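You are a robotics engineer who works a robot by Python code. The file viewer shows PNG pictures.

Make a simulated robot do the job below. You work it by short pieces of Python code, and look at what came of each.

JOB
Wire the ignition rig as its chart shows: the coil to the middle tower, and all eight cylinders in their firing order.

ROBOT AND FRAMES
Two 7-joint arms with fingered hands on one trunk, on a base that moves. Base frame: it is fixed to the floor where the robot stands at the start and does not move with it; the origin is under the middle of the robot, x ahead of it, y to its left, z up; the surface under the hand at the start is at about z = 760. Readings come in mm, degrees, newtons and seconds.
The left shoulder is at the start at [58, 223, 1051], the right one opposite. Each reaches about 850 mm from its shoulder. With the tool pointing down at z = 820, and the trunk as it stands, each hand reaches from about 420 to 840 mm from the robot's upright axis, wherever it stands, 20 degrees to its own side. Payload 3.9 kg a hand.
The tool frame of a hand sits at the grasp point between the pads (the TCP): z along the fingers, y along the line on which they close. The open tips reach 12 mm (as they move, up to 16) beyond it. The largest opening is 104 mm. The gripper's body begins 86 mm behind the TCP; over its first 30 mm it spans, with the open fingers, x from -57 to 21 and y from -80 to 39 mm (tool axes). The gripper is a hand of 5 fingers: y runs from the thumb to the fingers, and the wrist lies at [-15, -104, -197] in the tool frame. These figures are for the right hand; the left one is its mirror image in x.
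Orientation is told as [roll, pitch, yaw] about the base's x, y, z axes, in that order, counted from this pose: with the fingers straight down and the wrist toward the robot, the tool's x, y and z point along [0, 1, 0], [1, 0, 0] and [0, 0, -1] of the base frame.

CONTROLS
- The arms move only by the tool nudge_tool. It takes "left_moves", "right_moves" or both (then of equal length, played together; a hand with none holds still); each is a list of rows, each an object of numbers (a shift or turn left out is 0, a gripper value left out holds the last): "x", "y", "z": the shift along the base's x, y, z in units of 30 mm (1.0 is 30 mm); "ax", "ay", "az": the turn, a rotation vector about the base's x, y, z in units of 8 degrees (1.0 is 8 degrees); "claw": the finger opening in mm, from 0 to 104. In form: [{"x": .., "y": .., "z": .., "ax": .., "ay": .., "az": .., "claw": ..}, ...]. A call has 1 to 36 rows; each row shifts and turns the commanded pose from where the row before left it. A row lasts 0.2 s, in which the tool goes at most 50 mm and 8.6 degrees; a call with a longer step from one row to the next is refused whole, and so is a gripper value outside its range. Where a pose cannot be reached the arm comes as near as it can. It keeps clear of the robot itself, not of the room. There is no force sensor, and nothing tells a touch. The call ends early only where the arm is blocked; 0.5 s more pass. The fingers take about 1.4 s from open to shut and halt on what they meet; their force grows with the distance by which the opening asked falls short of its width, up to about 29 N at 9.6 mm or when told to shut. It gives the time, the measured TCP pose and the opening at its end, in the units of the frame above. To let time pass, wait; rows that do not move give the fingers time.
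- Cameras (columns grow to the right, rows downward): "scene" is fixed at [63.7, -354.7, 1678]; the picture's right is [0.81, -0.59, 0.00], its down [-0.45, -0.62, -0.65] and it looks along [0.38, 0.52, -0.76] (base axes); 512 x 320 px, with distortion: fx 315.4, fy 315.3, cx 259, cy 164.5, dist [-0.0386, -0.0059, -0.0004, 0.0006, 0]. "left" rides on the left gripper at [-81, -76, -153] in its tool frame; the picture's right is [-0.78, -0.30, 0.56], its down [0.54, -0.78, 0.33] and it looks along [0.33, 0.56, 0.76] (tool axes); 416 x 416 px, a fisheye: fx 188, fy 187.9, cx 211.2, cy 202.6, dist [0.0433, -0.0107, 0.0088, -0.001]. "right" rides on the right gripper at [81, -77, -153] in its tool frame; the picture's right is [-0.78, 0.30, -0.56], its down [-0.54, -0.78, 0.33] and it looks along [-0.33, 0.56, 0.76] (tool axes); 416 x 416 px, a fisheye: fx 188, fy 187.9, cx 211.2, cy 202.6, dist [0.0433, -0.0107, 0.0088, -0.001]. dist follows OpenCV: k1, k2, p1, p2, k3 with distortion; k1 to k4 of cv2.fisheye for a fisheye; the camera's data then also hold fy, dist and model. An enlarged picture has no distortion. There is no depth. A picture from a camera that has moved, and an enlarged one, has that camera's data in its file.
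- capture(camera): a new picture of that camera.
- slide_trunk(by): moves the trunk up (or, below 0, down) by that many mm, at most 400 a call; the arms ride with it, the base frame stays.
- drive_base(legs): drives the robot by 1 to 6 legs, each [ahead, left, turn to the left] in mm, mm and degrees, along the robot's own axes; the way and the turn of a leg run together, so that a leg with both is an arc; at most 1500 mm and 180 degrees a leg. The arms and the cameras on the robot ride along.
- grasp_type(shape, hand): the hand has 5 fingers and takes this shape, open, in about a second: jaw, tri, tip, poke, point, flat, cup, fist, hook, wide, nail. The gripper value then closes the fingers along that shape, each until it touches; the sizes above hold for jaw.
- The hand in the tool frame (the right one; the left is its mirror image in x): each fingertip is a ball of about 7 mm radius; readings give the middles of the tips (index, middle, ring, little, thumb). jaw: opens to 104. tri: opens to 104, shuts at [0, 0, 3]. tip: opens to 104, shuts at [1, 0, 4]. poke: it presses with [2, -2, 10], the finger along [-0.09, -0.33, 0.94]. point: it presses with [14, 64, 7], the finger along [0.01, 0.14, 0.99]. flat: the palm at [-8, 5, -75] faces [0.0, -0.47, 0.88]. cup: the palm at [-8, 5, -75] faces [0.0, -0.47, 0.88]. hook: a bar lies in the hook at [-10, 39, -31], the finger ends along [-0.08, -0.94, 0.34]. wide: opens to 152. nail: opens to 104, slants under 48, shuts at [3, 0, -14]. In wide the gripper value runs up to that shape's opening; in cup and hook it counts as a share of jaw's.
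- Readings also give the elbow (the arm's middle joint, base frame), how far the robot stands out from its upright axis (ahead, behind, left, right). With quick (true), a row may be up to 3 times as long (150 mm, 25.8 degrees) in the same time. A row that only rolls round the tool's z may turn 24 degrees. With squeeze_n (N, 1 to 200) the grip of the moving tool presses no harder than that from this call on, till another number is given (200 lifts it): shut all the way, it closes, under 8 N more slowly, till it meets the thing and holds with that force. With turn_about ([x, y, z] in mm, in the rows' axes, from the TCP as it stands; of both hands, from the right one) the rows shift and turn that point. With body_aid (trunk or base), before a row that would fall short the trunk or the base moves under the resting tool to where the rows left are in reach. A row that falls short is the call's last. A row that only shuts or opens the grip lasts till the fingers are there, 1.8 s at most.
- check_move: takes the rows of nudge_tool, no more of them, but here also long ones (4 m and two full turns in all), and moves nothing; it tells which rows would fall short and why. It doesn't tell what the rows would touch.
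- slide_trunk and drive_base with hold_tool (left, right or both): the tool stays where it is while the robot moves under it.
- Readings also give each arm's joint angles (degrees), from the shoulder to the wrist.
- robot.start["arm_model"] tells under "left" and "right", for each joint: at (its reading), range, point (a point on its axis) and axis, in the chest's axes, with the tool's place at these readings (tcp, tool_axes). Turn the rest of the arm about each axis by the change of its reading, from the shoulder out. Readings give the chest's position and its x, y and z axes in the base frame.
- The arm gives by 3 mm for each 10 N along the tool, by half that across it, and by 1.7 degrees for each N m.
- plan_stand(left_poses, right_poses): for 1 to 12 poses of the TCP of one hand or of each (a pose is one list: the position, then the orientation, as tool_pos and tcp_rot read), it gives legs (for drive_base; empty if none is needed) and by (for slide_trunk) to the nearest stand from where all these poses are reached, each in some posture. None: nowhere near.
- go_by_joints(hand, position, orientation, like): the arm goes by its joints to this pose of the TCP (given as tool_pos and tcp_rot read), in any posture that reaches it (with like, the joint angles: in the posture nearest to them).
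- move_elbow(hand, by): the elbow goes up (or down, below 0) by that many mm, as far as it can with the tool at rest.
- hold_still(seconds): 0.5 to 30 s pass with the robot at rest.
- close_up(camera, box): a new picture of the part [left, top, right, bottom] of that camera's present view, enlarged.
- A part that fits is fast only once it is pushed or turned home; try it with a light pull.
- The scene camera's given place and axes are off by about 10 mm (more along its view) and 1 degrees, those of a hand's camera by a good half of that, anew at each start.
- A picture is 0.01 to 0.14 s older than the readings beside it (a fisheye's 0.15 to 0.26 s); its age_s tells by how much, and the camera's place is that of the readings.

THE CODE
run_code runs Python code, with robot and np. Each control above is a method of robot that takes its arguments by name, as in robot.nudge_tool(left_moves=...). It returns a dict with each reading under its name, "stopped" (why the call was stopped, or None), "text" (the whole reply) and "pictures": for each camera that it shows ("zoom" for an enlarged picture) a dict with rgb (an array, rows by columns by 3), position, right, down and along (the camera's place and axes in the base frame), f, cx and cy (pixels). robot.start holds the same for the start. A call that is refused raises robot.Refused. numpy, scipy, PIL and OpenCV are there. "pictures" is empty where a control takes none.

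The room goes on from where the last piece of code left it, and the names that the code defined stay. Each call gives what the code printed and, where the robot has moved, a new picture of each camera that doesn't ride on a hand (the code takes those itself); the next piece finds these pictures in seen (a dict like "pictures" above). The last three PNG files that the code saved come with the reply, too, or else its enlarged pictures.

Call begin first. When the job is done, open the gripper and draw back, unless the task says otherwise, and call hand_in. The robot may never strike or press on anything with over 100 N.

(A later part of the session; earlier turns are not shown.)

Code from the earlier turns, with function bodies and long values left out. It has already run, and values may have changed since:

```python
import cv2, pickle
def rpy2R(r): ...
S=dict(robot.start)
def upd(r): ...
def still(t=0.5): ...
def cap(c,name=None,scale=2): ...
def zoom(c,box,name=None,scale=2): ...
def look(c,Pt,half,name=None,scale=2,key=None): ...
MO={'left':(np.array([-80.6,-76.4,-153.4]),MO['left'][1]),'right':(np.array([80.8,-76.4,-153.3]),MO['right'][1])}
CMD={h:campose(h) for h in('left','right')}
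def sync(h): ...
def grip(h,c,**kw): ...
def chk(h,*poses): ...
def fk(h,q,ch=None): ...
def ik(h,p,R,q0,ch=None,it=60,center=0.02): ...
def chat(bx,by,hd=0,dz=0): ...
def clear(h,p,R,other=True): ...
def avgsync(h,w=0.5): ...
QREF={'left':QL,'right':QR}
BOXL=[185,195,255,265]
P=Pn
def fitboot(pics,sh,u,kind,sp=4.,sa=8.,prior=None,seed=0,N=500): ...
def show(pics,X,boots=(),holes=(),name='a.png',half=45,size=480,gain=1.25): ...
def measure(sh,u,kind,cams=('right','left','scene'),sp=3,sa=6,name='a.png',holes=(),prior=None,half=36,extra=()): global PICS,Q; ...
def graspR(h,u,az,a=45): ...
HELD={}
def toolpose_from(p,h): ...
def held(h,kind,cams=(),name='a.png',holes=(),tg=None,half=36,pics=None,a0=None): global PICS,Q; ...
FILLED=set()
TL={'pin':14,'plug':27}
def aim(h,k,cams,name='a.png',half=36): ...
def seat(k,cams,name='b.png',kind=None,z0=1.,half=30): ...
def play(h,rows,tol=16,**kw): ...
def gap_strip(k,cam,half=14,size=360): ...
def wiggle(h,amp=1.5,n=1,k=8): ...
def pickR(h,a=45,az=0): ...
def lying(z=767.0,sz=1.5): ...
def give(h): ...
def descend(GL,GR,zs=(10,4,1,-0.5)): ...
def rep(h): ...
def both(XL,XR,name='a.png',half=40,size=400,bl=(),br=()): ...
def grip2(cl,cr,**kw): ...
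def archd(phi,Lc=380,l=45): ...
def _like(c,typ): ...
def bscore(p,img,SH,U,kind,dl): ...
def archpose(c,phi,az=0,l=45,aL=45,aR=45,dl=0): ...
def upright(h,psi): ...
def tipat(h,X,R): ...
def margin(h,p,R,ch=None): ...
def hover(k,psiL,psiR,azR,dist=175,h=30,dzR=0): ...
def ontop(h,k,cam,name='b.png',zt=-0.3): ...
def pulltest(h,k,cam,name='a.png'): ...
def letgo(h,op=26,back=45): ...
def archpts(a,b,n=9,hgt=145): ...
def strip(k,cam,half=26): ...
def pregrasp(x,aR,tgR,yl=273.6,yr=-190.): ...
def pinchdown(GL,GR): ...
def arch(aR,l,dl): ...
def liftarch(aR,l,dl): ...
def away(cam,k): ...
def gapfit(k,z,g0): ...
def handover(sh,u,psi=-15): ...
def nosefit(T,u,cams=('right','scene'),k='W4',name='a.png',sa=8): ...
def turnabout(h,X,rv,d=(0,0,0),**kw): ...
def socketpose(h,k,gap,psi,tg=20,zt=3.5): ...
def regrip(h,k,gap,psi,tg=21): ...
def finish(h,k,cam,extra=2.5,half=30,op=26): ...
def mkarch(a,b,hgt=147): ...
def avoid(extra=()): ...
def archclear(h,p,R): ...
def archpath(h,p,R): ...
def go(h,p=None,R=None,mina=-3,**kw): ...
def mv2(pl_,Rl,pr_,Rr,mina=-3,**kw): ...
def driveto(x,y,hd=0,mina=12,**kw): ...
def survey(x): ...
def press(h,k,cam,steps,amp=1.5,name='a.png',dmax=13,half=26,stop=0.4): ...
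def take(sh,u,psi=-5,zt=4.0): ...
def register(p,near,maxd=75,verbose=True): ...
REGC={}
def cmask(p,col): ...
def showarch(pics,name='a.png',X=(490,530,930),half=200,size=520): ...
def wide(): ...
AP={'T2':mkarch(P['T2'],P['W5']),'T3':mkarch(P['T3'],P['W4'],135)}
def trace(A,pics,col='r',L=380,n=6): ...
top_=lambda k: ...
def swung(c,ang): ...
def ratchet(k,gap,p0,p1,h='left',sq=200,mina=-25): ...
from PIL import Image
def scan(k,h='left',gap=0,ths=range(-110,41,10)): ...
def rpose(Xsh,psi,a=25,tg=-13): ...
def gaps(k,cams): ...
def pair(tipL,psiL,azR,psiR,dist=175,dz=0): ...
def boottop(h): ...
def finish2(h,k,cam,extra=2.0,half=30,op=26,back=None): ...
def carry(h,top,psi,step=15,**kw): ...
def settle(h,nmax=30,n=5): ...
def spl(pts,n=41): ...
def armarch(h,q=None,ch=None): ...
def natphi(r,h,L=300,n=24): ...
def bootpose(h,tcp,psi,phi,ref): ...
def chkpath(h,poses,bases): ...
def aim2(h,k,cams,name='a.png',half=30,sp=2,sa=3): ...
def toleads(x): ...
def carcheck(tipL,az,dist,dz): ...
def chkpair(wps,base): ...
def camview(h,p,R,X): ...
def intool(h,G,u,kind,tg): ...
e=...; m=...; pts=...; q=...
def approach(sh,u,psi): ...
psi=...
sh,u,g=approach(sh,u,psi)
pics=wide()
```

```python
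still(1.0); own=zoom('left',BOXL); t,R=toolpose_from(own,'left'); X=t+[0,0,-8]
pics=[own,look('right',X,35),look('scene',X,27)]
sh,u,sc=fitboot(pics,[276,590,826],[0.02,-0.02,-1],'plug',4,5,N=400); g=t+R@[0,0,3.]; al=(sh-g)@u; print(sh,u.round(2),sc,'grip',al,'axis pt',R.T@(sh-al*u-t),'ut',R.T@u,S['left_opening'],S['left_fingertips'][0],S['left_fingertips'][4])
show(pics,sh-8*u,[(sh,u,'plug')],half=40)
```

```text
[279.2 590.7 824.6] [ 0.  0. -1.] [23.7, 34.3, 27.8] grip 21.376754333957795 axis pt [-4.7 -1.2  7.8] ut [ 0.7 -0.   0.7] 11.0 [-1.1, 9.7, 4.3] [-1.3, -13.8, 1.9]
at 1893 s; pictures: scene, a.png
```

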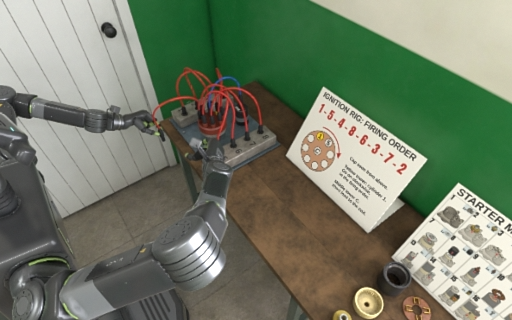

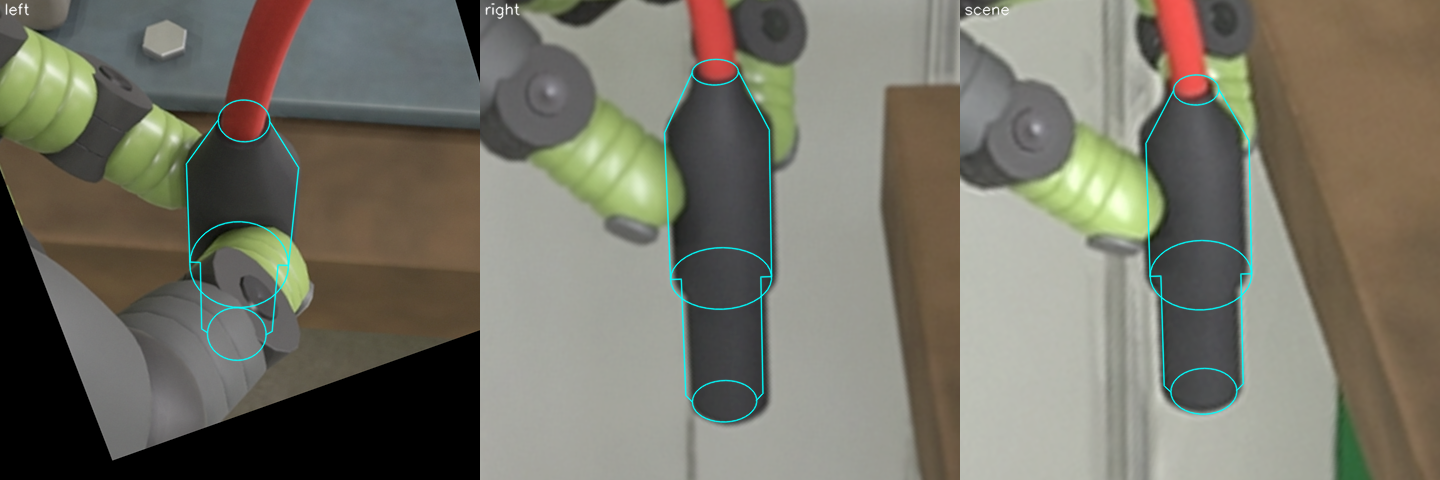

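```python
HELD['left'].update(ut=R.T@u,st=R.T@(sh-CMD['left'][0]))
carry('left',[280,545,780],52,step=14); carry('left',[288,495,700],62,step=14); carry('left',[300,478,655],66,step=10); print(S['left_opening'])
grip('left',40); still(1.0); go('left',CMD['left'][0]-55*CMD['left'][1][:,2],step=10,q=True); still(1.5)
sh,u=measure([301,470,610],[-0.1,-0.05,-0.99],'plug',cams=('left','scene'),half=70,sp=7,sa=6)
```

```text
11.5
left open 41.0 [[0.8, 26.8, 4.0], [10.0, -3.9, -47.3], [-0.7, -28.4, 2.7]]
boot [301.8 469.4 605.1] [-0.115, -0.055, -0.992] [46.4, 27.3]
at 1904 s; pictures: scene, a.png
```

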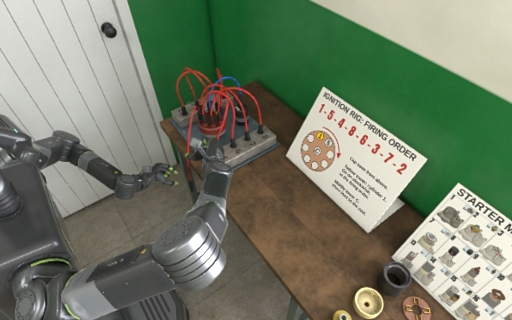

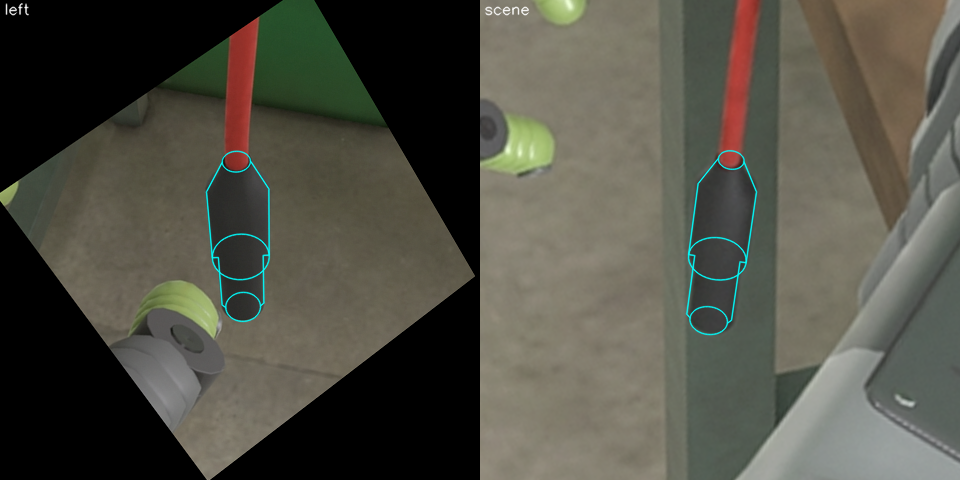

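```python
psi=80; Rg=graspR('left',u,psi); pg=sh-21*u-Rg@[0,0,2.8]; print(chk('left',(pg-55*Rg[:,2],Rg),(pg,Rg)),clear('left',pg,Rg)[:2])
go('left',pg-Rg[:,2]*50,Rg,step=15,claw=32,q=True); still(0.5); avgsync('left',0.6)
sh,u=measure(sh,u,'plug',cams=('left','scene'),half=50,sp=2,sa=3)
Rg=graspR('left',u,psi); pg=sh-21*u-Rg@[0,0,2.8]
go('left',pg-Rg[:,2]*18,Rg,step=10,minc=5,claw=27,q=True); go('left',pg,step=6,minc=5,q=True); still(1.0); print(give('left'))
def intool2(cams,sh,u,name='a.png'):
    own=zoom('left',BOXL); t,R=toolpose_from(own,'left'); pics=[own]+[look(c,sh-8*u,27 if c=='scene' else 35) for c in cams]
    sh,u,sc=fitboot(pics,sh,u,'plug',2,3,N=400); g=t+R@[0,0,3.]; al=(sh-g)@u; ap=R.T@(sh-al*u-t); ut=R.T@u
    print(sc,'grip %.1f'%al,'axis pt',ap,'out %.1f'%((ap[2]-3)*ut[0]-ap[0]*ut[2]),'a %.0f'%np.degrees(np.arctan2(ut[2],ut[0])),'side %.1f'%np.degrees(np.arcsin(ut[1])),S['left_opening'],S['left_fingertips'][0],S['left_fingertips'][4])
    show(pics,sh-8*u,[(sh,u,'plug')],half=40,name=name); HELD['left']=dict(ut=CMD['left'][1].T@u,st=CMD['left'][1].T@(sh-CMD['left'][0]),a=np.degrees(np.arctan2(ut[2],ut[0])),tg=al,kind='plug'); return sh,u
sh,u=intool2(['scene'],sh,u)
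```

```text
every row is in reach [(49, 'camera', 'table'), (97, 'camera', 'bankR')]
boot [301.8 469.1 605.6] [-0.106, -0.059, -0.993] [36.0, 28.6]
[-0.6 -0.4  0.8]
[36.6, 19.9] grip 17.6 axis pt [ 0.4 -2.3  2.5] out -0.6 a 44 side -1.2 26.4 [0.2, 20.9, 3.9] [0.3, -21.1, 3.2]
at 1909 s; pictures: scene, a.png
```

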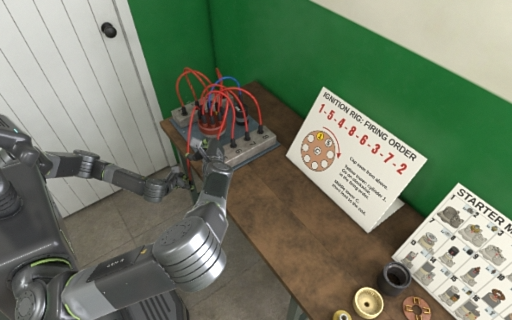

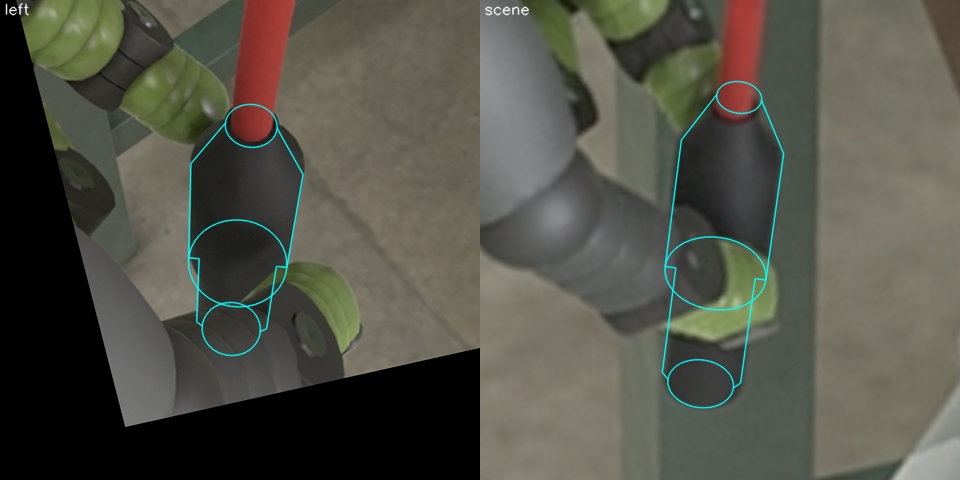

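```python
play('left',[dict(claw=0)],squeeze_n=6); still(1.0); sh,u=intool2(['scene'],sh,u,'b.png')
play('left',[dict(claw=0)],squeeze_n=200); still(1.5); sh,u=intool2(['scene'],sh,u)
```

```text
[26.4, 20.1] grip 17.2 axis pt [ 0.4 -4.1  2.3] out -0.8 a 45 side -2.0 12.6 [-0.3, 13.2, 3.8] [-0.4, -15.5, 2.6]
[26.8, 19.9] grip 16.3 axis pt [ 0.7 -3.6  1.9] out -1.3 a 44 side -4.4 10.3 [-0.8, 13.4, 4.0] [-0.5, -11.7, 1.7]
at 1913 s; pictures: scene, b.png, a.png
```

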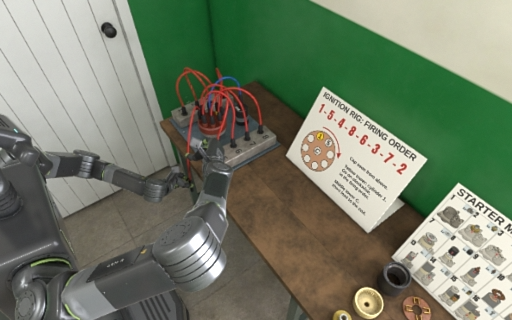

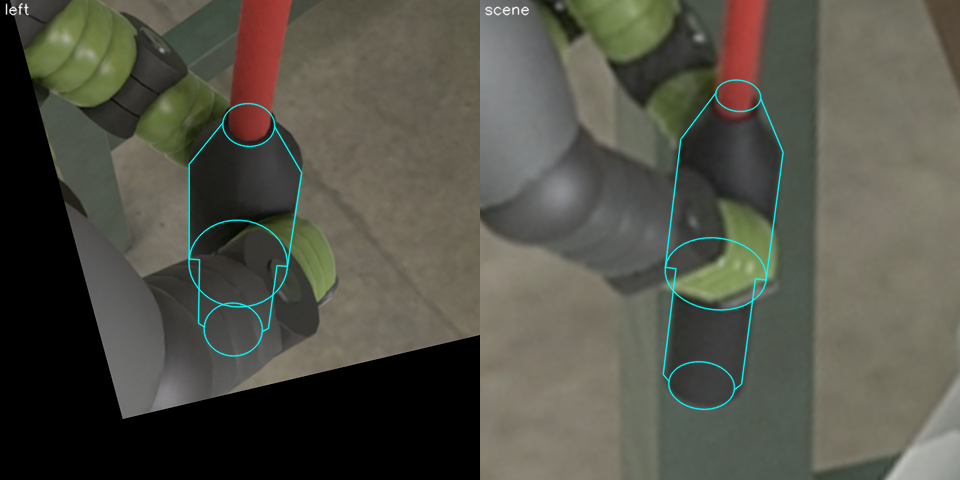

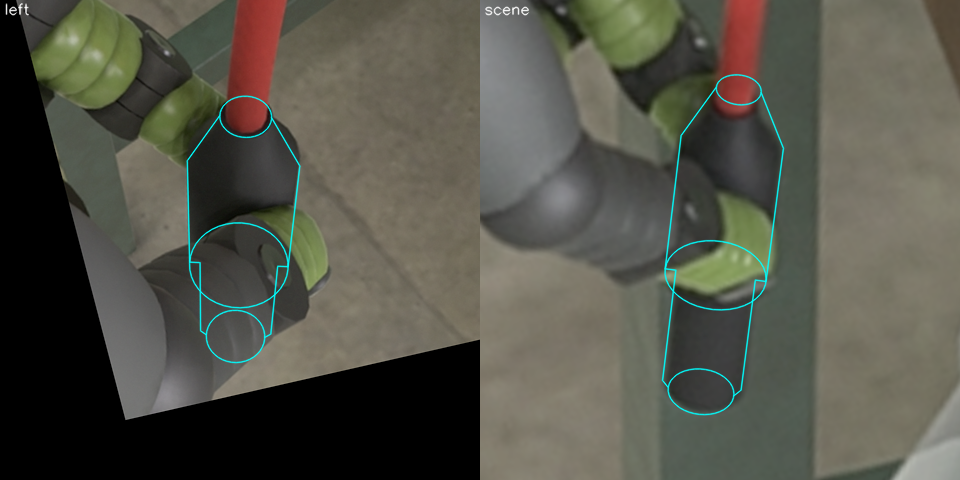

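```python
held('left','plug',['scene'],a0=45,half=48,name='b.png')
carry('left',[282,500,700],70,step=10); carry('left',[275,545,790],55,step=12); carry('left',[275,590,870],35,step=12); still(1.0)
sh,u=held('left','plug',['right','scene'],a0=45,half=48,name='b.png'); sh,u=intool2(['right','scene'],sh,u,'b.png')
carry('left',[305,660,945],5,step=12); still(1.0); sh,u=held('left','plug',['right','scene'],a0=45,half=48,name='b.png'); sh,u=intool2(['right','scene'],sh,u,'b.png')
pics=wide(); showarch(pics,X=(400,610,960),half=200)
```

```text
left held a=44.6 side=-2.9 grip=18.9 axis pt [-0.3 -1.6  2.1] sh [301.5 466.4 609.7] u [-0.119, -0.101, -0.988] [24.7, 20.2]
left held a=44.0 side=-0.2 grip=23.0 axis pt [-1.3  1.9  3.3] sh [281.4 591.3 826.1] u [0.038, 0.035, -0.999] [22.7, 35.2, 25.9]
[23.1, 32.4, 32.9] grip 22.4 axis pt [-0.7  1.7  3.8] out 1.1 a 44 side 0.2 10.2 [-0.8, 13.4, 4.0] [-0.2, -11.5, 2.4]
left held a=43.7 side=-2.2 grip=22.7 axis pt [-1.2  1.1  3.3] sh [303.6 661.2 904.5] u [-0.041, 0.008, -0.999] [16.8, 37.1, 41.0]
[20.9, 36.4, 22.4] grip 21.5 axis pt [-0.9  1.1  4. ] out 1.4 a 44 side -1.9 10.2 [-0.8, 13.4, 4.0] [-1.8, -11.7, 3.2]
at 1924 s; pictures: scene, b.png, a.png
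```

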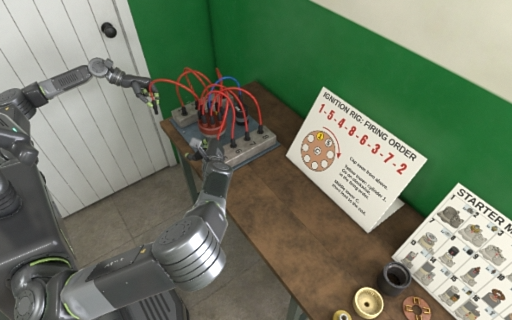

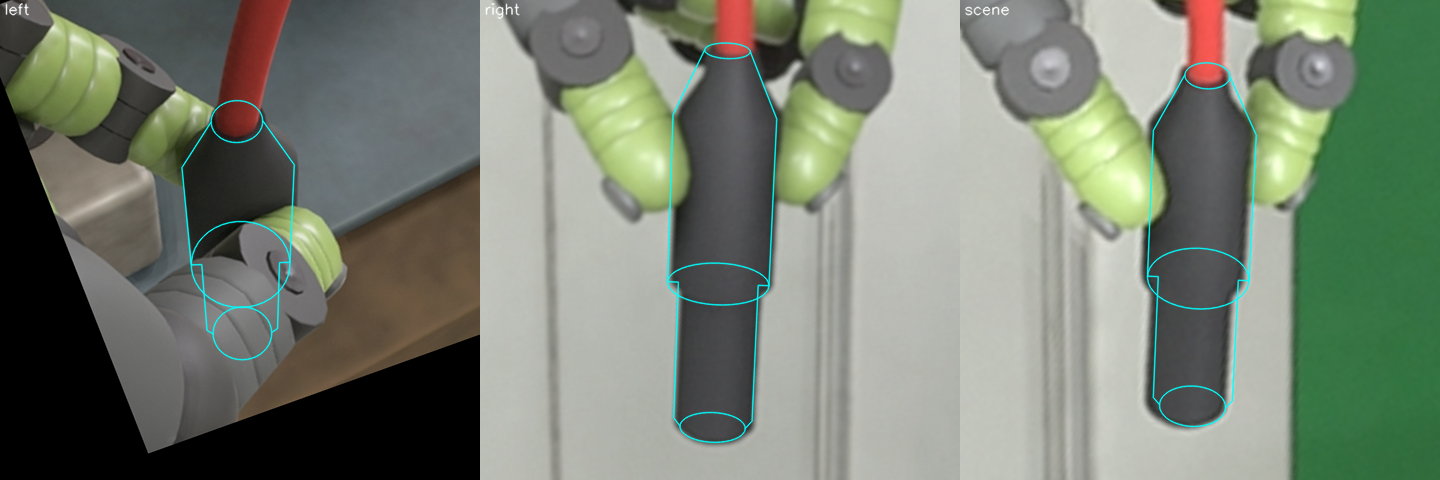

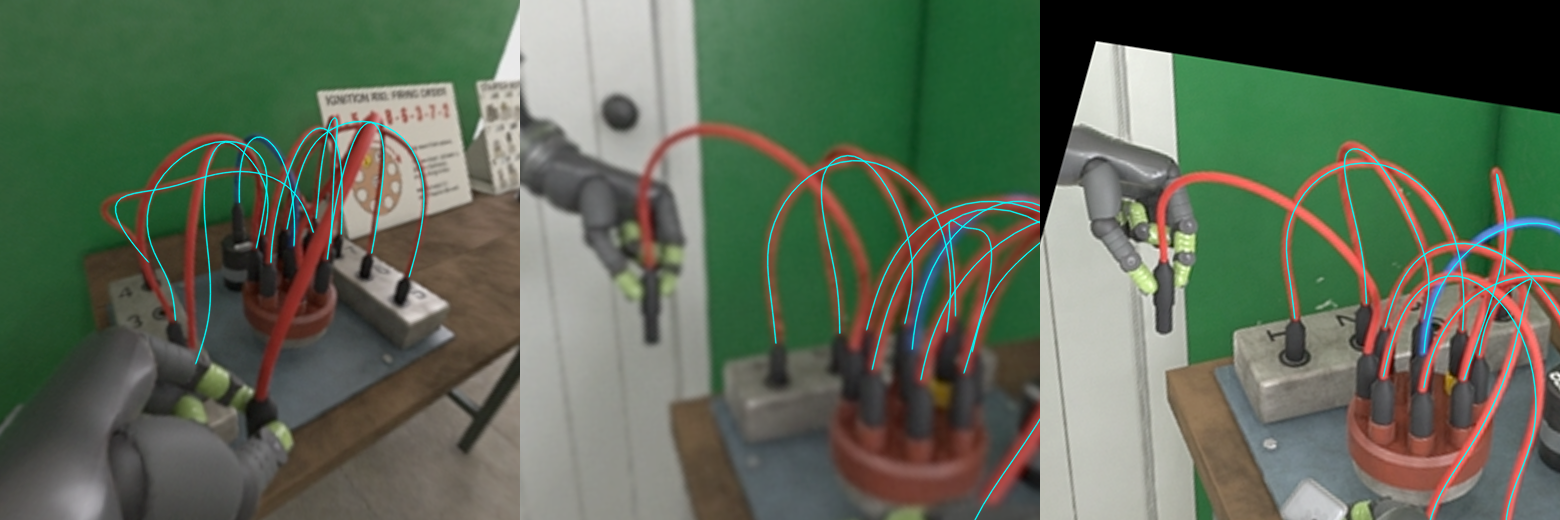

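```python
print(S['right_elbow'])
go('right',[290,200,1010],rpy2R([45,0,10]),step=30,q=True); go('right',[270,70,1020],rpy2R([35,0,5]),step=30,q=True); print(S['right_joint angles'],S['right_elbow'])
q,e,m,pts=ik('right',np.array([270,70,1020.]),rpy2R([35,0,5]),QREF['right'],None,it=60); print(np.round(q),e,m,pts[3])
```

```text
[107.1, -95.1, 1186.9]
Traceback (most recent call last):
  File "code276", line 2, in <module>
    go('right',[290,200,1010],rpy2R([45,0,10]),step=30,q=True); go('right',[270,70,1020],rpy2R([35,0,5]),step=30,q=True); print(S['right_joint angles'],S['right_elbow'])
    ~~^^^^^^^^^^^^^^^^^^^^^^^^^^^^^^^^^^^^^^^^^^^^^^^^^^^^^^^^
  File "code104", line 21, in go
    return _go(h,p,R,**kw)
  File "code23", line 35, in go
    if 'every row' not in t: raise Exception(t)
                             ^^^^^^^^^^^^^^^^^^
Exception: right hand would fall short: row 2 (row 2: joint 3, 5 at its end (1 is at the shoulder); short by 27.0 mm and 4.0 degrees; another posture of the arm reaches the last pose; with body_aid the robot looks for a place from which the rows are in reach)
at 1924 s; pictures: scene
```

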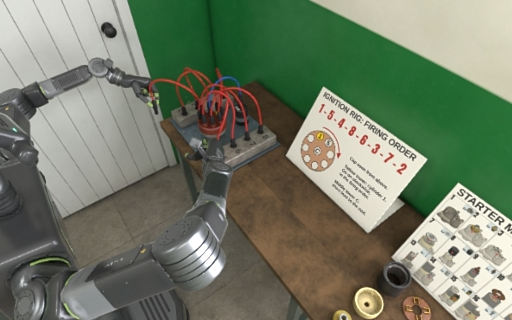

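```python
r=upd(robot.move_elbow(hand='right',by=-200)); print(r.get('stopped'),r['text'].split('\n')[0][:200],S['right_elbow'],S['right_joint angles'],give('right'))
print(chk('right',(np.array([290,200,1010.]),rpy2R([45,0,10]))))
```

```text
None time: 1925.6 [110.5, -114.0, 1161.7] [123.4, 30.1, -124.1, 99.0, -165.1, -11.3, -20.2] [-1.7 -1.1  2.7]
right hand would fall short: row 2 (row 2: joint 3, 5 at its end (1 is at the shoulder); short by 27.0 mm and 4.0 degrees; another posture of the arm reaches the last pose; with body_aid the robot looks for a place from which the rows are in reach)
at 1926 s; pictures: scene
```

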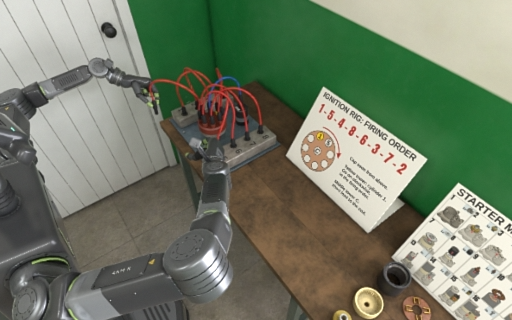

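```python
done=False
for p_,r_ in(([320,120,1040],[60,0,30]),([330,130,1030],[60,0,22]),([340,150,1030],[55,0,30]),([350,170,1020],[60,0,35])):
    p,R=np.array(p_,float),rpy2R(r_); t=chk('right',(p,R)); print(p_,t[:70])
    if 'every row' in t: go('right',p,R,step=30,q=True); done=True; break
print(S['right_joint angles'],S['right_elbow'])
for p_,r_ in(([300,80,1040],[35,0,5]),([300,80,1040],[45,0,15])):
    q,e,m,pts=ik('right',np.array(p_,float),rpy2R(r_),[100,20,-80,100,-100,50,-90],None,it=60); print(np.round(q),round(e),round(m),pts[3])
```

```text
[320, 120, 1040] every row is in reach
[141.0, 43.0, -144.6, 82.9, -164.2, -54.8, -23.5] [37.7, -176.1, 1203.3]
[ 105.   63.  -71.  108.  -84.   63. -125.] 0 36 [   3.6 -245.6 1075.5]
[  90.   61.  -55.  100.  -72.   64. -141.] 0 31 [  11.7 -241.1 1033.2]
at 1928 s; pictures: scene
```

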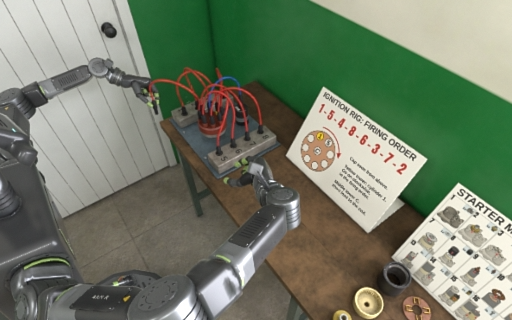

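```python
q0=np.array(S['right_joint angles']); q1=np.array([105,63,-71,108,-84,63,-125.]); worst=999
for f in np.linspace(0,1,11):
    o=fk('right',q0+f*(q1-q0),None); c=min(clear('right',o[0],o[1])[0],archclear('right',o[0],o[1])[0]); worst=min(worst,c[0]); print(o[0].round(),c)
if worst>60:
    r=upd(robot.go_by_joints(hand='right',position=[300,80,1040],orientation=[35,0,5],like=q1.tolist())); print(r.get('stopped'),S['right_joint angles'],S['right_elbow'])
    still(0.5); sync('right'); rep('right'); print(S['left_opening'],give('left'))
```

```text
[ 317.  116. 1042.] (253, 'littleK', 'table')
[ 348.  142. 1069.] (245, 'index', 'T2')
[ 377.  154. 1095.] (238, 'index', 'T2')
[ 402.  153. 1113.] (245, 'index', 'T2')
[ 421.  144. 1122.] (252, 'thumb', 'T2')
[ 431.  131. 1119.] (260, 'thumb', 'T2')
[ 430.  118. 1108.] (267, 'thumb', 'T2')
[ 416.  106. 1090.] (273, 'thumb', 'T2')
[ 389.   98. 1070.] (283, 'thumb', 'T2')
[ 349.   90. 1051.] (279, 'thumb', 'table')
[ 299.   80. 1037.] (266, 'index', 'table')
None [107.6, 63.5, -72.4, 108.2, -82.7, 63.1, -125.1] [3.8, -248.0, 1075.3]
10.2 [ 1.1 -0.5  1.8]
at 1936 s; pictures: scene
```

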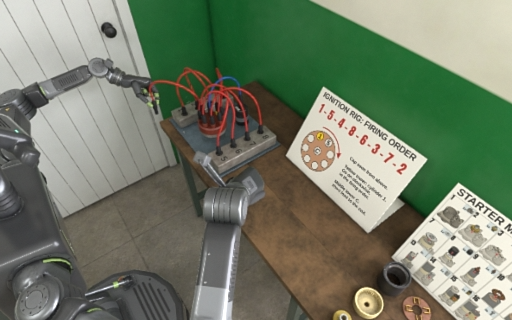

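```python
pics=wide(); AP['T3']=trace(AP['T3'],[pics[0],pics[2]]); print(np.round(AP['T3'][::5]).tolist())
for ps in(-30,-20,-10,0,10,20):
    print(ps,[archclear('left',*socketpose('left','W3',g,ps,21))[:2] for g in(0,40)],[margin('left',*socketpose('left','W3',10,ps,21),chat(*b)) for b in((-95,425),(-60,425))])
def lp(top,psi):
    R=upright('left',psi); return tipat('left',np.array(top,float)-[0,0,68.5],R),R
chkpath('left',[lp([350,720,975],-12),lp([420,745,990],-22),lp([490,742,975],-22),lp([530,715,935],-12),lp([543,668,898],-8)],((-135,320),(-75,425)))
```

```text
[[487.0, 489.0, 912.0], [504.0, 498.0, 955.0], [527.0, 523.0, 988.0], [549.0, 563.0, 993.0], [567.0, 604.0, 978.0], [583.0, 647.0, 965.0], [601.0, 682.0, 945.0], [612.0, 686.0, 900.0], [607.0, 668.0, 857.0]]
-30 [[(5, 'indexK', 'T3'), (15, 'indexK', 'bootW4')], [(5, 'palm', 'T3'), (37, 'ringK', 'bootW4')]] [34, 39]
-20 [[(10, 'indexK', 'T3'), (20, 'indexK', 'bootW4')], [(8, 'indexK', 'T3'), (40, 'thumb', 'T8')]] [47, 51]
-10 [[(18, 'indexK', 'T3'), (26, 'indexK', 'bootW4')], [(13, 'indexK', 'T3'), (37, 'thumbK', 'T8')]] [55, 54]
0 [[(17, 'camera', 'T8'), (26, 'indexK', 'T3')], [(20, 'indexK', 'T3'), (28, 'thumbK', 'T8')]] [62, 55]
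10 [[(3, 'camera', 'T8'), (21, 'thumbK', 'bootW2')], [(19, 'thumbK', 'T8'), (28, 'indexK', 'T3')]] [56, 47]
20 [[(-10, 'camera', 'T8'), (15, 'thumbK', 'bootW2')], [(10, 'thumbK', 'T8'), (34, 'camera', 'T1')]] [49, 40]
[348. 724. 955.] [-46.   -1.6 -12. ] (62, 'index', 'T1') (114, 'littleP', 'bankL') [(0, 28, (250, 'T1')), (0, 31, (250, 'T1'))]
[419. 749. 970.] [-46.   -1.6 -22. ] (59, 'index', 'T8') (117, 'wrist', 'wall') [(0, 21, (235, 'T8')), (0, 35, (239, 'T8'))]
[489. 746. 955.] [-46.   -1.6 -22. ] (51, 'index', 'T8') (118, 'wrist', 'wall') [(30, 17, (189, 'T1')), (0, 37, (219, 'T8'))]
[528. 719. 915.] [-46.   -1.6 -12. ] (53, 'thumb', 'T8') (86, 'thumb', 'bankL') [(4, 0, (137, 'T1')), (0, 50, (172, 'T8'))]
[541. 672. 878.] [-46.   -1.6  -8. ] (19, 'indexK', 'T3') (44, 'littleK', 'bankL') [(0, 35, (109, 'T8')), (0, 55, (114, 'T8'))]
at 1940 s; pictures: 5063_zoom.png
```

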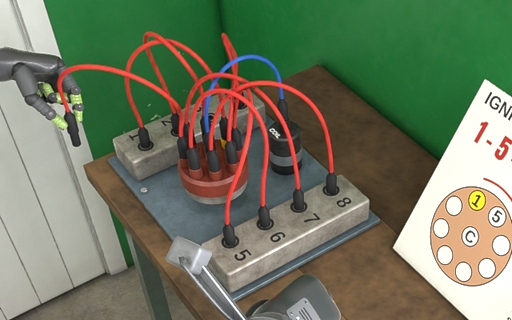

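```python
driveto(-140,320,hold_tool='left'); avgsync('left',1)
carry('left',[345,715,995],-12,step=10)
driveto(-82,425,hold_tool='left'); avgsync('left',1); print(S['stands out'],S['left_elbow'])
go('right',[330,250,1010],rpy2R([50,0,20]),step=30,q=True); go('right',[312,320,965],rpy2R([60,0,22]),step=25,q=True); print(S['right_joint angles'])
carry('left',[420,742,1012],-24,step=8); settle('left',n=3)
sh,u=held('left','plug',['scene'],a0=45,half=48,name='b.png'); sh,u=intool2(['scene'],sh,u,'b.png')
pics=wide(); showarch(pics,X=(440,630,980),half=200)
```

```text
base [-137.6, 321.8, 0.0] [304.4 665.1 929.2] [ 379.8  142.3 1039.4]
base [-82.0, 423.4, 0.4] [341.5 722.8 974.4] [ 436.6  248.7 1039.3]
[569.0, 425.0, 615.0, 580.0] [-21.5, 976.8, 1073.8]
[87.9, 76.0, -75.4, 128.1, -57.3, 33.2, -145.8]
thumb x [-2.0, -2.0, -2.0]
left held a=36.5 side=-3.1 grip=21.8 axis pt [-1.2  0.9  3.6] sh [419.4 746.5 968.4] u [0.029, 0.128, -0.991] [16.8, 19.5]
[16.9, 20.5] grip 21.4 axis pt [-0.7  1.   4.1] out 1.3 a 36 side -3.4 10.2 [-0.8, 13.4, 4.0] [-2.0, -11.6, 3.2]
at 1961 s; pictures: scene, b.png, a.png
```

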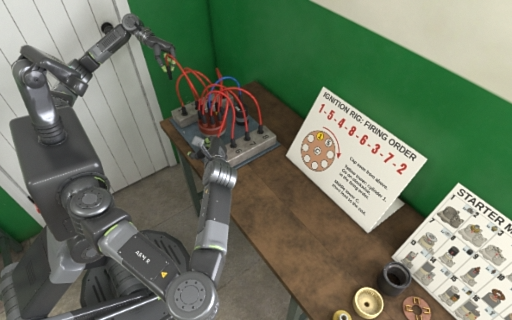

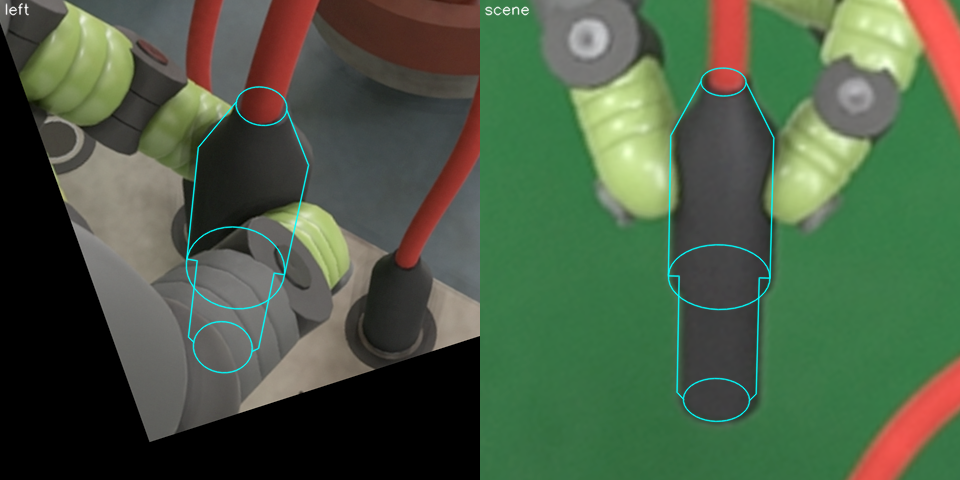

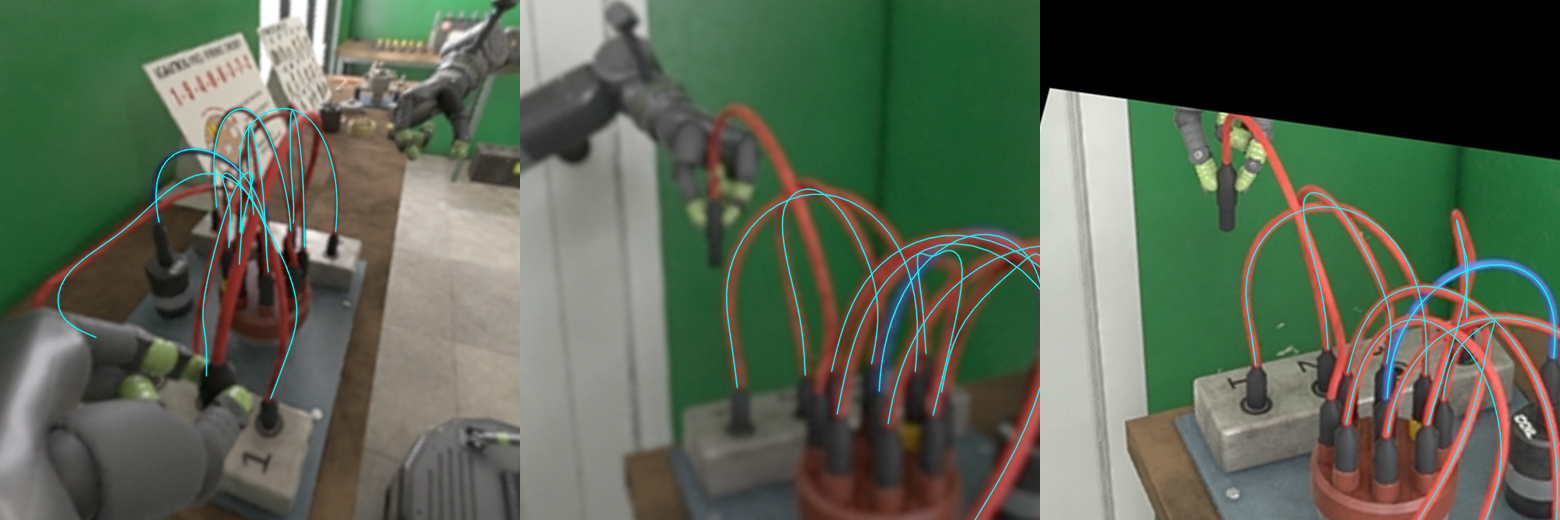

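```python
R=rpy2R([-47,0,-24]); go('left',[485,728,985],R,step=7,rstep=3,q=True); settle('left',n=3)
sh,u=held('left','plug',['scene'],a0=38,half=48,name='b.png')
R=rpy2R([-48,0,-18]); go('left',[525,700,935],R,step=6,rstep=3,q=True); settle('left',n=3)
sh,u=held('left','plug',['scene'],a0=HELD['left']['a'],half=48,name='b.png'); sh,u=intool2(['scene'],sh,u,'b.png')
pics=wide(); showarch(pics,X=(480,620,960),half=180)
```

```text
thumb x [0.9, 0.9, -4.5, -4.5, -2.6, 0.8, 2.4, 2.4, 1.5]
left held a=27.5 side=1.3 grip=22.9 axis pt [-0.1 -0.2  2.2] sh [486.5 732.6 961. ] u [0.127, 0.235, -0.964] [25.8, 6.7]
thumb x [1.1, 1.9, 0.6, 0.6, 0.6]
left held a=26.8 side=3.0 grip=22.2 axis pt [-0.9  0.8  3.8] sh [528.3 702.3 909.8] u [0.127, 0.236, -0.963] [26.9, 16.3]
[24.9, 14.5] grip 20.4 axis pt [-0.7  0.9  4.6] out 1.7 a 25 side -3.8 9.9 [-0.9, 13.3, 4.4] [0.6, -11.8, 3.4]
at 1985 s; pictures: scene, b.png, a.png
```

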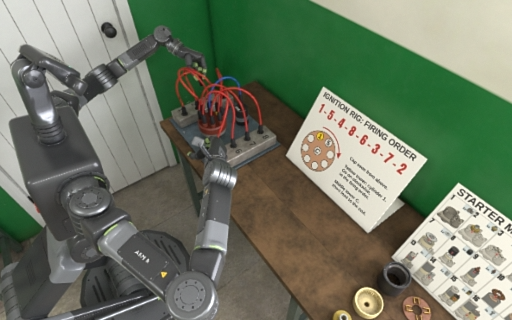

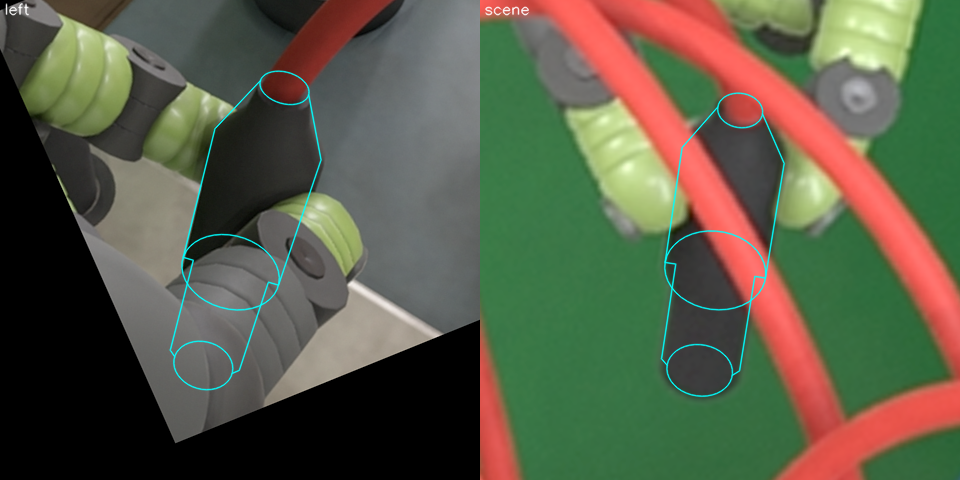

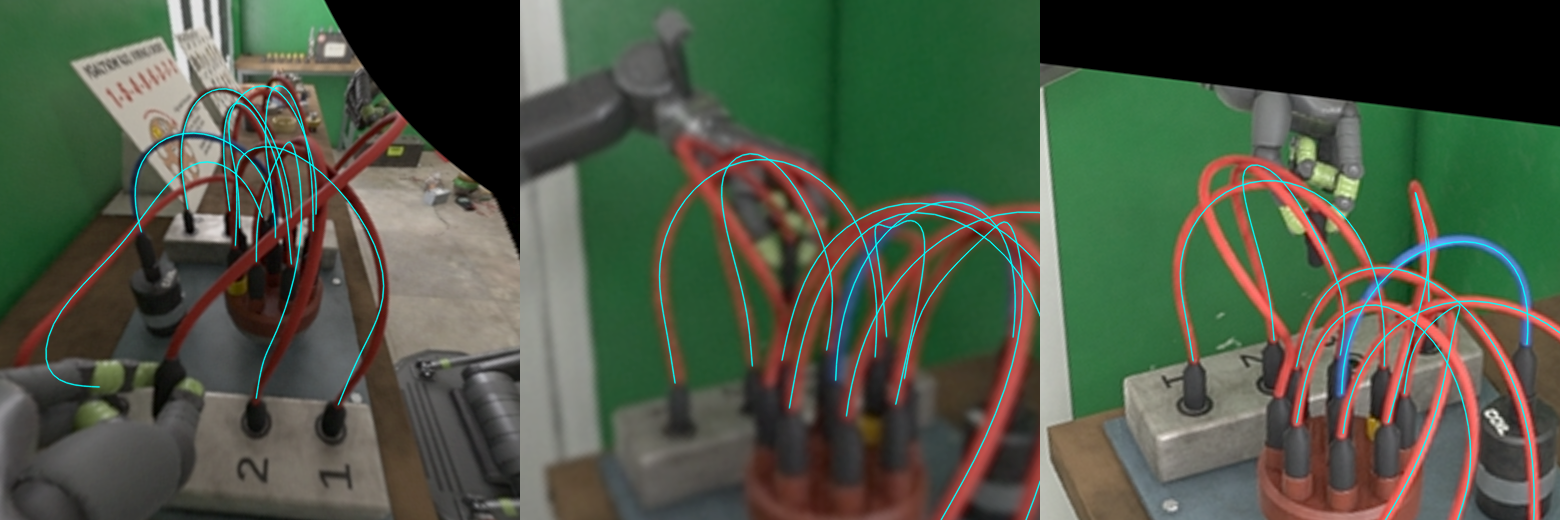

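```python
a=cap('scene'); b=cap('left'); c=cap('right')
Image.fromarray(zoom('scene',[130,30,330,155])['rgb']).save('a.png')
Image.fromarray(np.hstack([b['rgb'],c['rgb']])).resize((1664,832),Image.LANCZOS).save('b.png')
```

```text
at 1990 s; pictures: a.png, b.png
```

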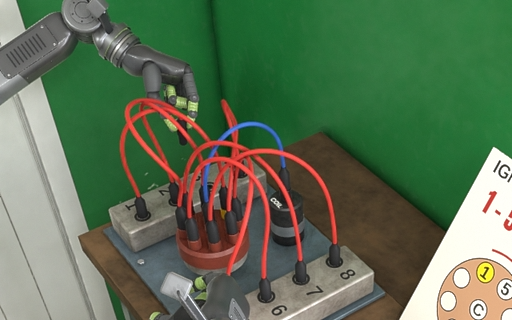

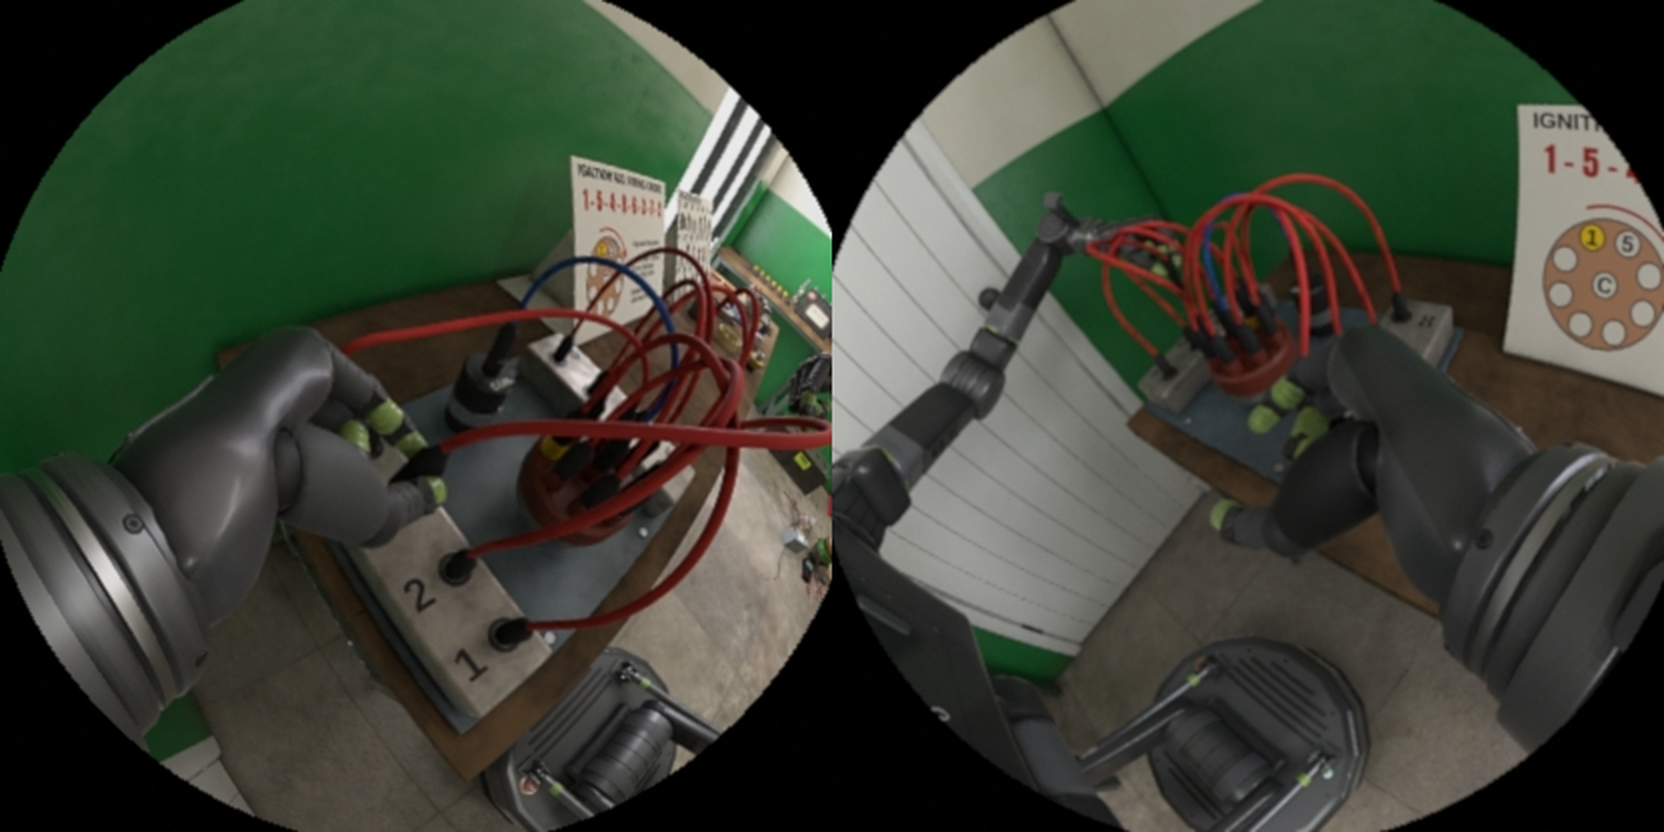

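```python
held('left','plug',cams=('scene','right'),a0=25,name='a.png')
for psi in (0,-5,-10,-15,-20):
    R=upright('left',psi); 
    for hgt in (8,-25):
        p=tipat('left',P['W3']+[0,0,hgt],R)
        print(psi,hgt,p.round(),clear('left',p,R)[:2],archclear('left',p,R)[:2],chk('left',(p,R))[:60])
print(TL)
def los(h,p,R,X):
    c=p+R@MO[h][0]; v=np.array(X)-c; L=np.linalg.norm(v); e=v/L; out=[]
    for k,A in list(AP.items())+[('boot'+k,P[k]+np.array([[0,0,z] for z in(0,6,16,26,36)])) for k in FILLED]:
        t=np.clip((A-c)@e,0,L); d=np.linalg.norm(c+t[:,None]*e-A,axis=1); d=(d-(8 if k[0]=='b' else 3))*L/np.maximum(t,1); out.append((round(d.min()),k))
    return sorted(out)[:2]
for p,r in [((335,530,890),[62,0,8]),((335,560,890),[62,0,8]),((340,590,890),[62,0,8]),((335,620,890),[62,0,8]),((330,560,930),[62,0,8])]:
    p=np.array(p,float);R=rpy2R(r); print(p,r,camview('right',p,R,P['W3']+[0,0,10]),los('right',p,R,P['W3']+[0,0,10]),clear('right',p,R)[:1],archclear('right',p,R)[:1])
```

```text
left held a=16.3 side=-0.6 grip=20.6 axis pt [-1.1  1.4  5.7] sh [528.  704.2 911.5] u [0.12, 0.419, -0.9] [23.9, 11.4, 16.1]
0 8 [542. 674. 871.] [(13, 'littleK', 'bankL'), (71, 'littleK', 'table')] [(34, 'indexK', 'T3'), (36, 'thumb', 'T8')] every row is in reach
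0 -25 [542. 674. 838.] [(-7, 'ringK', 'bankL'), (38, 'littleK', 'table')] [(30, 'thumb', 'bootW2'), (33, 'index', 'bootW4')] every row is in reach
-5 8 [543. 674. 871.] [(13, 'littleK', 'bankL'), (71, 'littleK', 'table')] [(29, 'indexK', 'T3'), (37, 'thumb', 'T8')] every row is in reach
-5 -25 [543. 674. 838.] [(-8, 'littleK', 'bankL'), (38, 'littleK', 'table')] [(30, 'thumb', 'bootW2'), (32, 'index', 'bootW4')] every row is in reach
-10 8 [543. 674. 871.] [(13, 'littleK', 'bankL'), (71, 'littleK', 'table')] [(24, 'indexK', 'T3'), (37, 'thumb', 'T8')] every row is in reach
-10 -25 [543. 674. 838.] [(-9, 'littleK', 'bankL'), (38, 'littleK', 'table')] [(29, 'indexK', 'bootW4'), (31, 'thumb', 'bootW2')] every row is in reach
-15 8 [544. 674. 871.] [(13, 'littleK', 'bankL'), (71, 'littleK', 'table')] [(19, 'indexK', 'T3'), (37, 'ringK', 'bootW4')] every row is in reach
-15 -25 [544. 674. 838.] [(-12, 'littleK', 'bankL'), (38, 'littleK', 'table')] [(24, 'indexK', 'bootW4'), (28, 'indexK', 'T3')] every row is in reach
-20 8 [544. 674. 871.] [(13, 'littleK', 'bankL'), (71, 'littleK', 'table')] [(14, 'indexK', 'T3'), (32, 'littleP', 'bootW4')] every row is in reach
-20 -25 [544. 674. 838.] [(-14, 'littleK', 'bankL'), (38, 'littleK', 'table')] [(19, 'indexK', 'bootW4'), (23, 'indexK', 'T3')] every row is in reach
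{'pin': 14, 'plug': 27}
[335. 530. 890.] [62, 0, 8] ('cam', [273.0, 423.0, 1033.0], 'az 42 el 30 d 420 offaxis 13 selfocc 35') [(13, 'bootT7'), (23, 'bootT6')] [(47, 'littleP', 'cap')] [(41, 'indexK', 'bootT5')]
[335. 560. 890.] [62, 0, 8] ('cam', [273.0, 453.0, 1033.0], 'az 38 el 31 d 403 offaxis 14 selfocc 29') [(27, 'bootT7'), (36, 'T7')] [(36, 'littleP', 'cap')] [(40, 'palm', 'bootT5')]
[340. 590. 890.] [62, 0, 8] ('cam', [278.0, 483.0, 1033.0], 'az 35 el 33 d 385 offaxis 15 selfocc 23') [(34, 'bootW2'), (40, 'T8')] [(28, 'littleP', 'cap')] [(31, 'palm', 'bootT5')]
[335. 620. 890.] [62, 0, 8] ('cam', [273.0, 513.0, 1033.0], 'az 30 el 34 d 375 offaxis 18 selfocc 19') [(30, 'bootW2'), (35, 'T8')] [(39, 'palm', 'cap')] [(36, 'palm', 'bootT6')]
[330. 560. 930.] [62, 0, 8] ('cam', [268.0, 453.0, 1073.0], 'az 38 el 35 d 429 offaxis 12 selfocc 16') [(31, 'bootT7'), (36, 'T7')] [(55, 'littleP', 'cap')] [(48, 'littleP', 'bootT5')]
at 1998 s; pictures: scene, a.png
```

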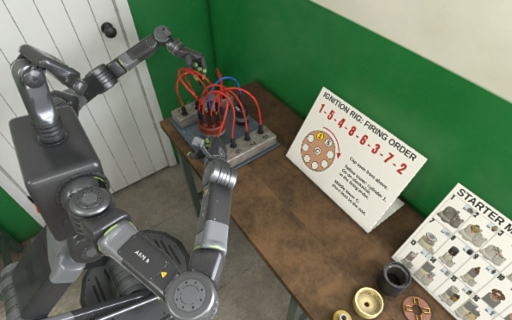

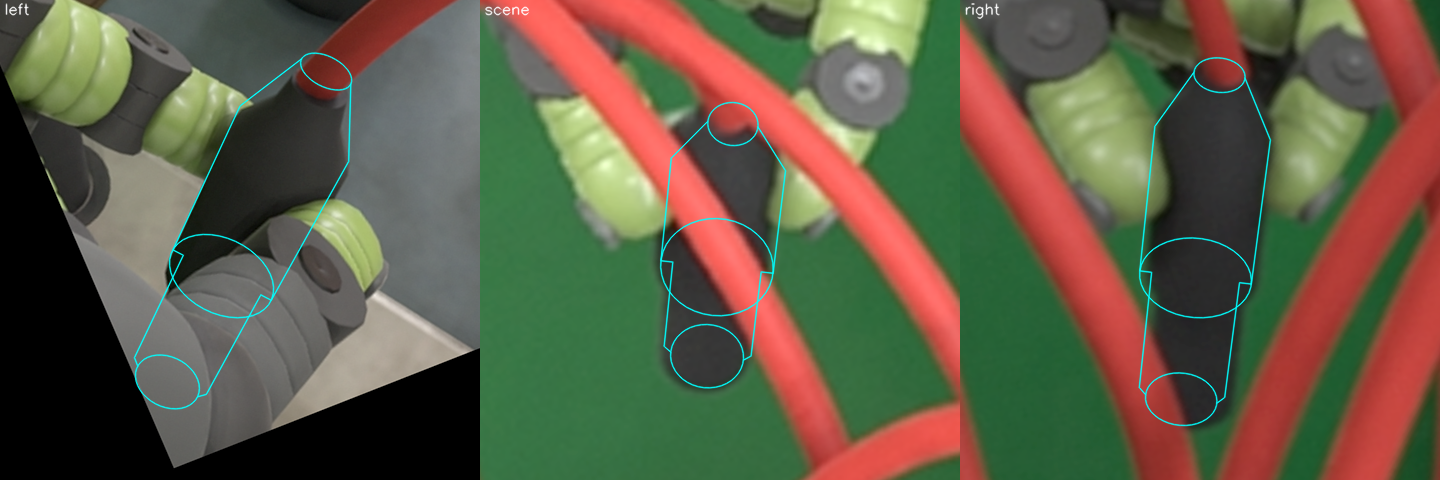

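```python
R1=rpy2R([62,0,0]);R2=rpy2R([62,0,8])
print(chk('right',(np.array([315,450,935.]),R1),(np.array([330,550,895.]),R2)))
go('right',np.array([315,450,935.]),R1,step=20,minc=8,mina=8)
go('right',np.array([330,550,895.]),R2,step=15,minc=8,mina=8)
REGC.clear(); still(1.0)
z=look('right',P['W3']+[0,0,40],60); z2=look('scene',P['W3']+[0,0,40],35)
Image.fromarray(np.hstack([cv2.resize(z['rgb'],(800,800)),cv2.resize(z2['rgb'],(1280,800))])).save('a.png')
```

```text
every row is in reach
at 2008 s; pictures: scene
```

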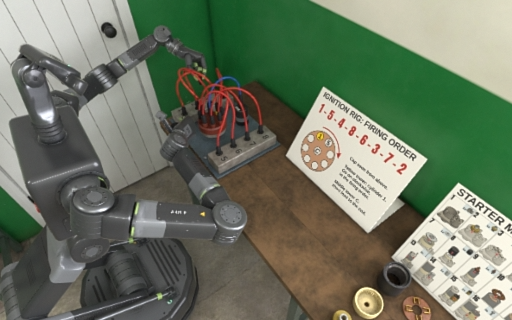

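```python
rep('right'); rep('left')
z=look('right',P['W3']+[0,0,40],60); z2=look('scene',P['W3']+[0,0,40],35)
Image.fromarray(np.hstack([cv2.resize(z['rgb'],(600,600)),cv2.resize(z2['rgb'],(960,600))])).save('b.png')
```

```text
at 2012 s; pictures: b.png
```

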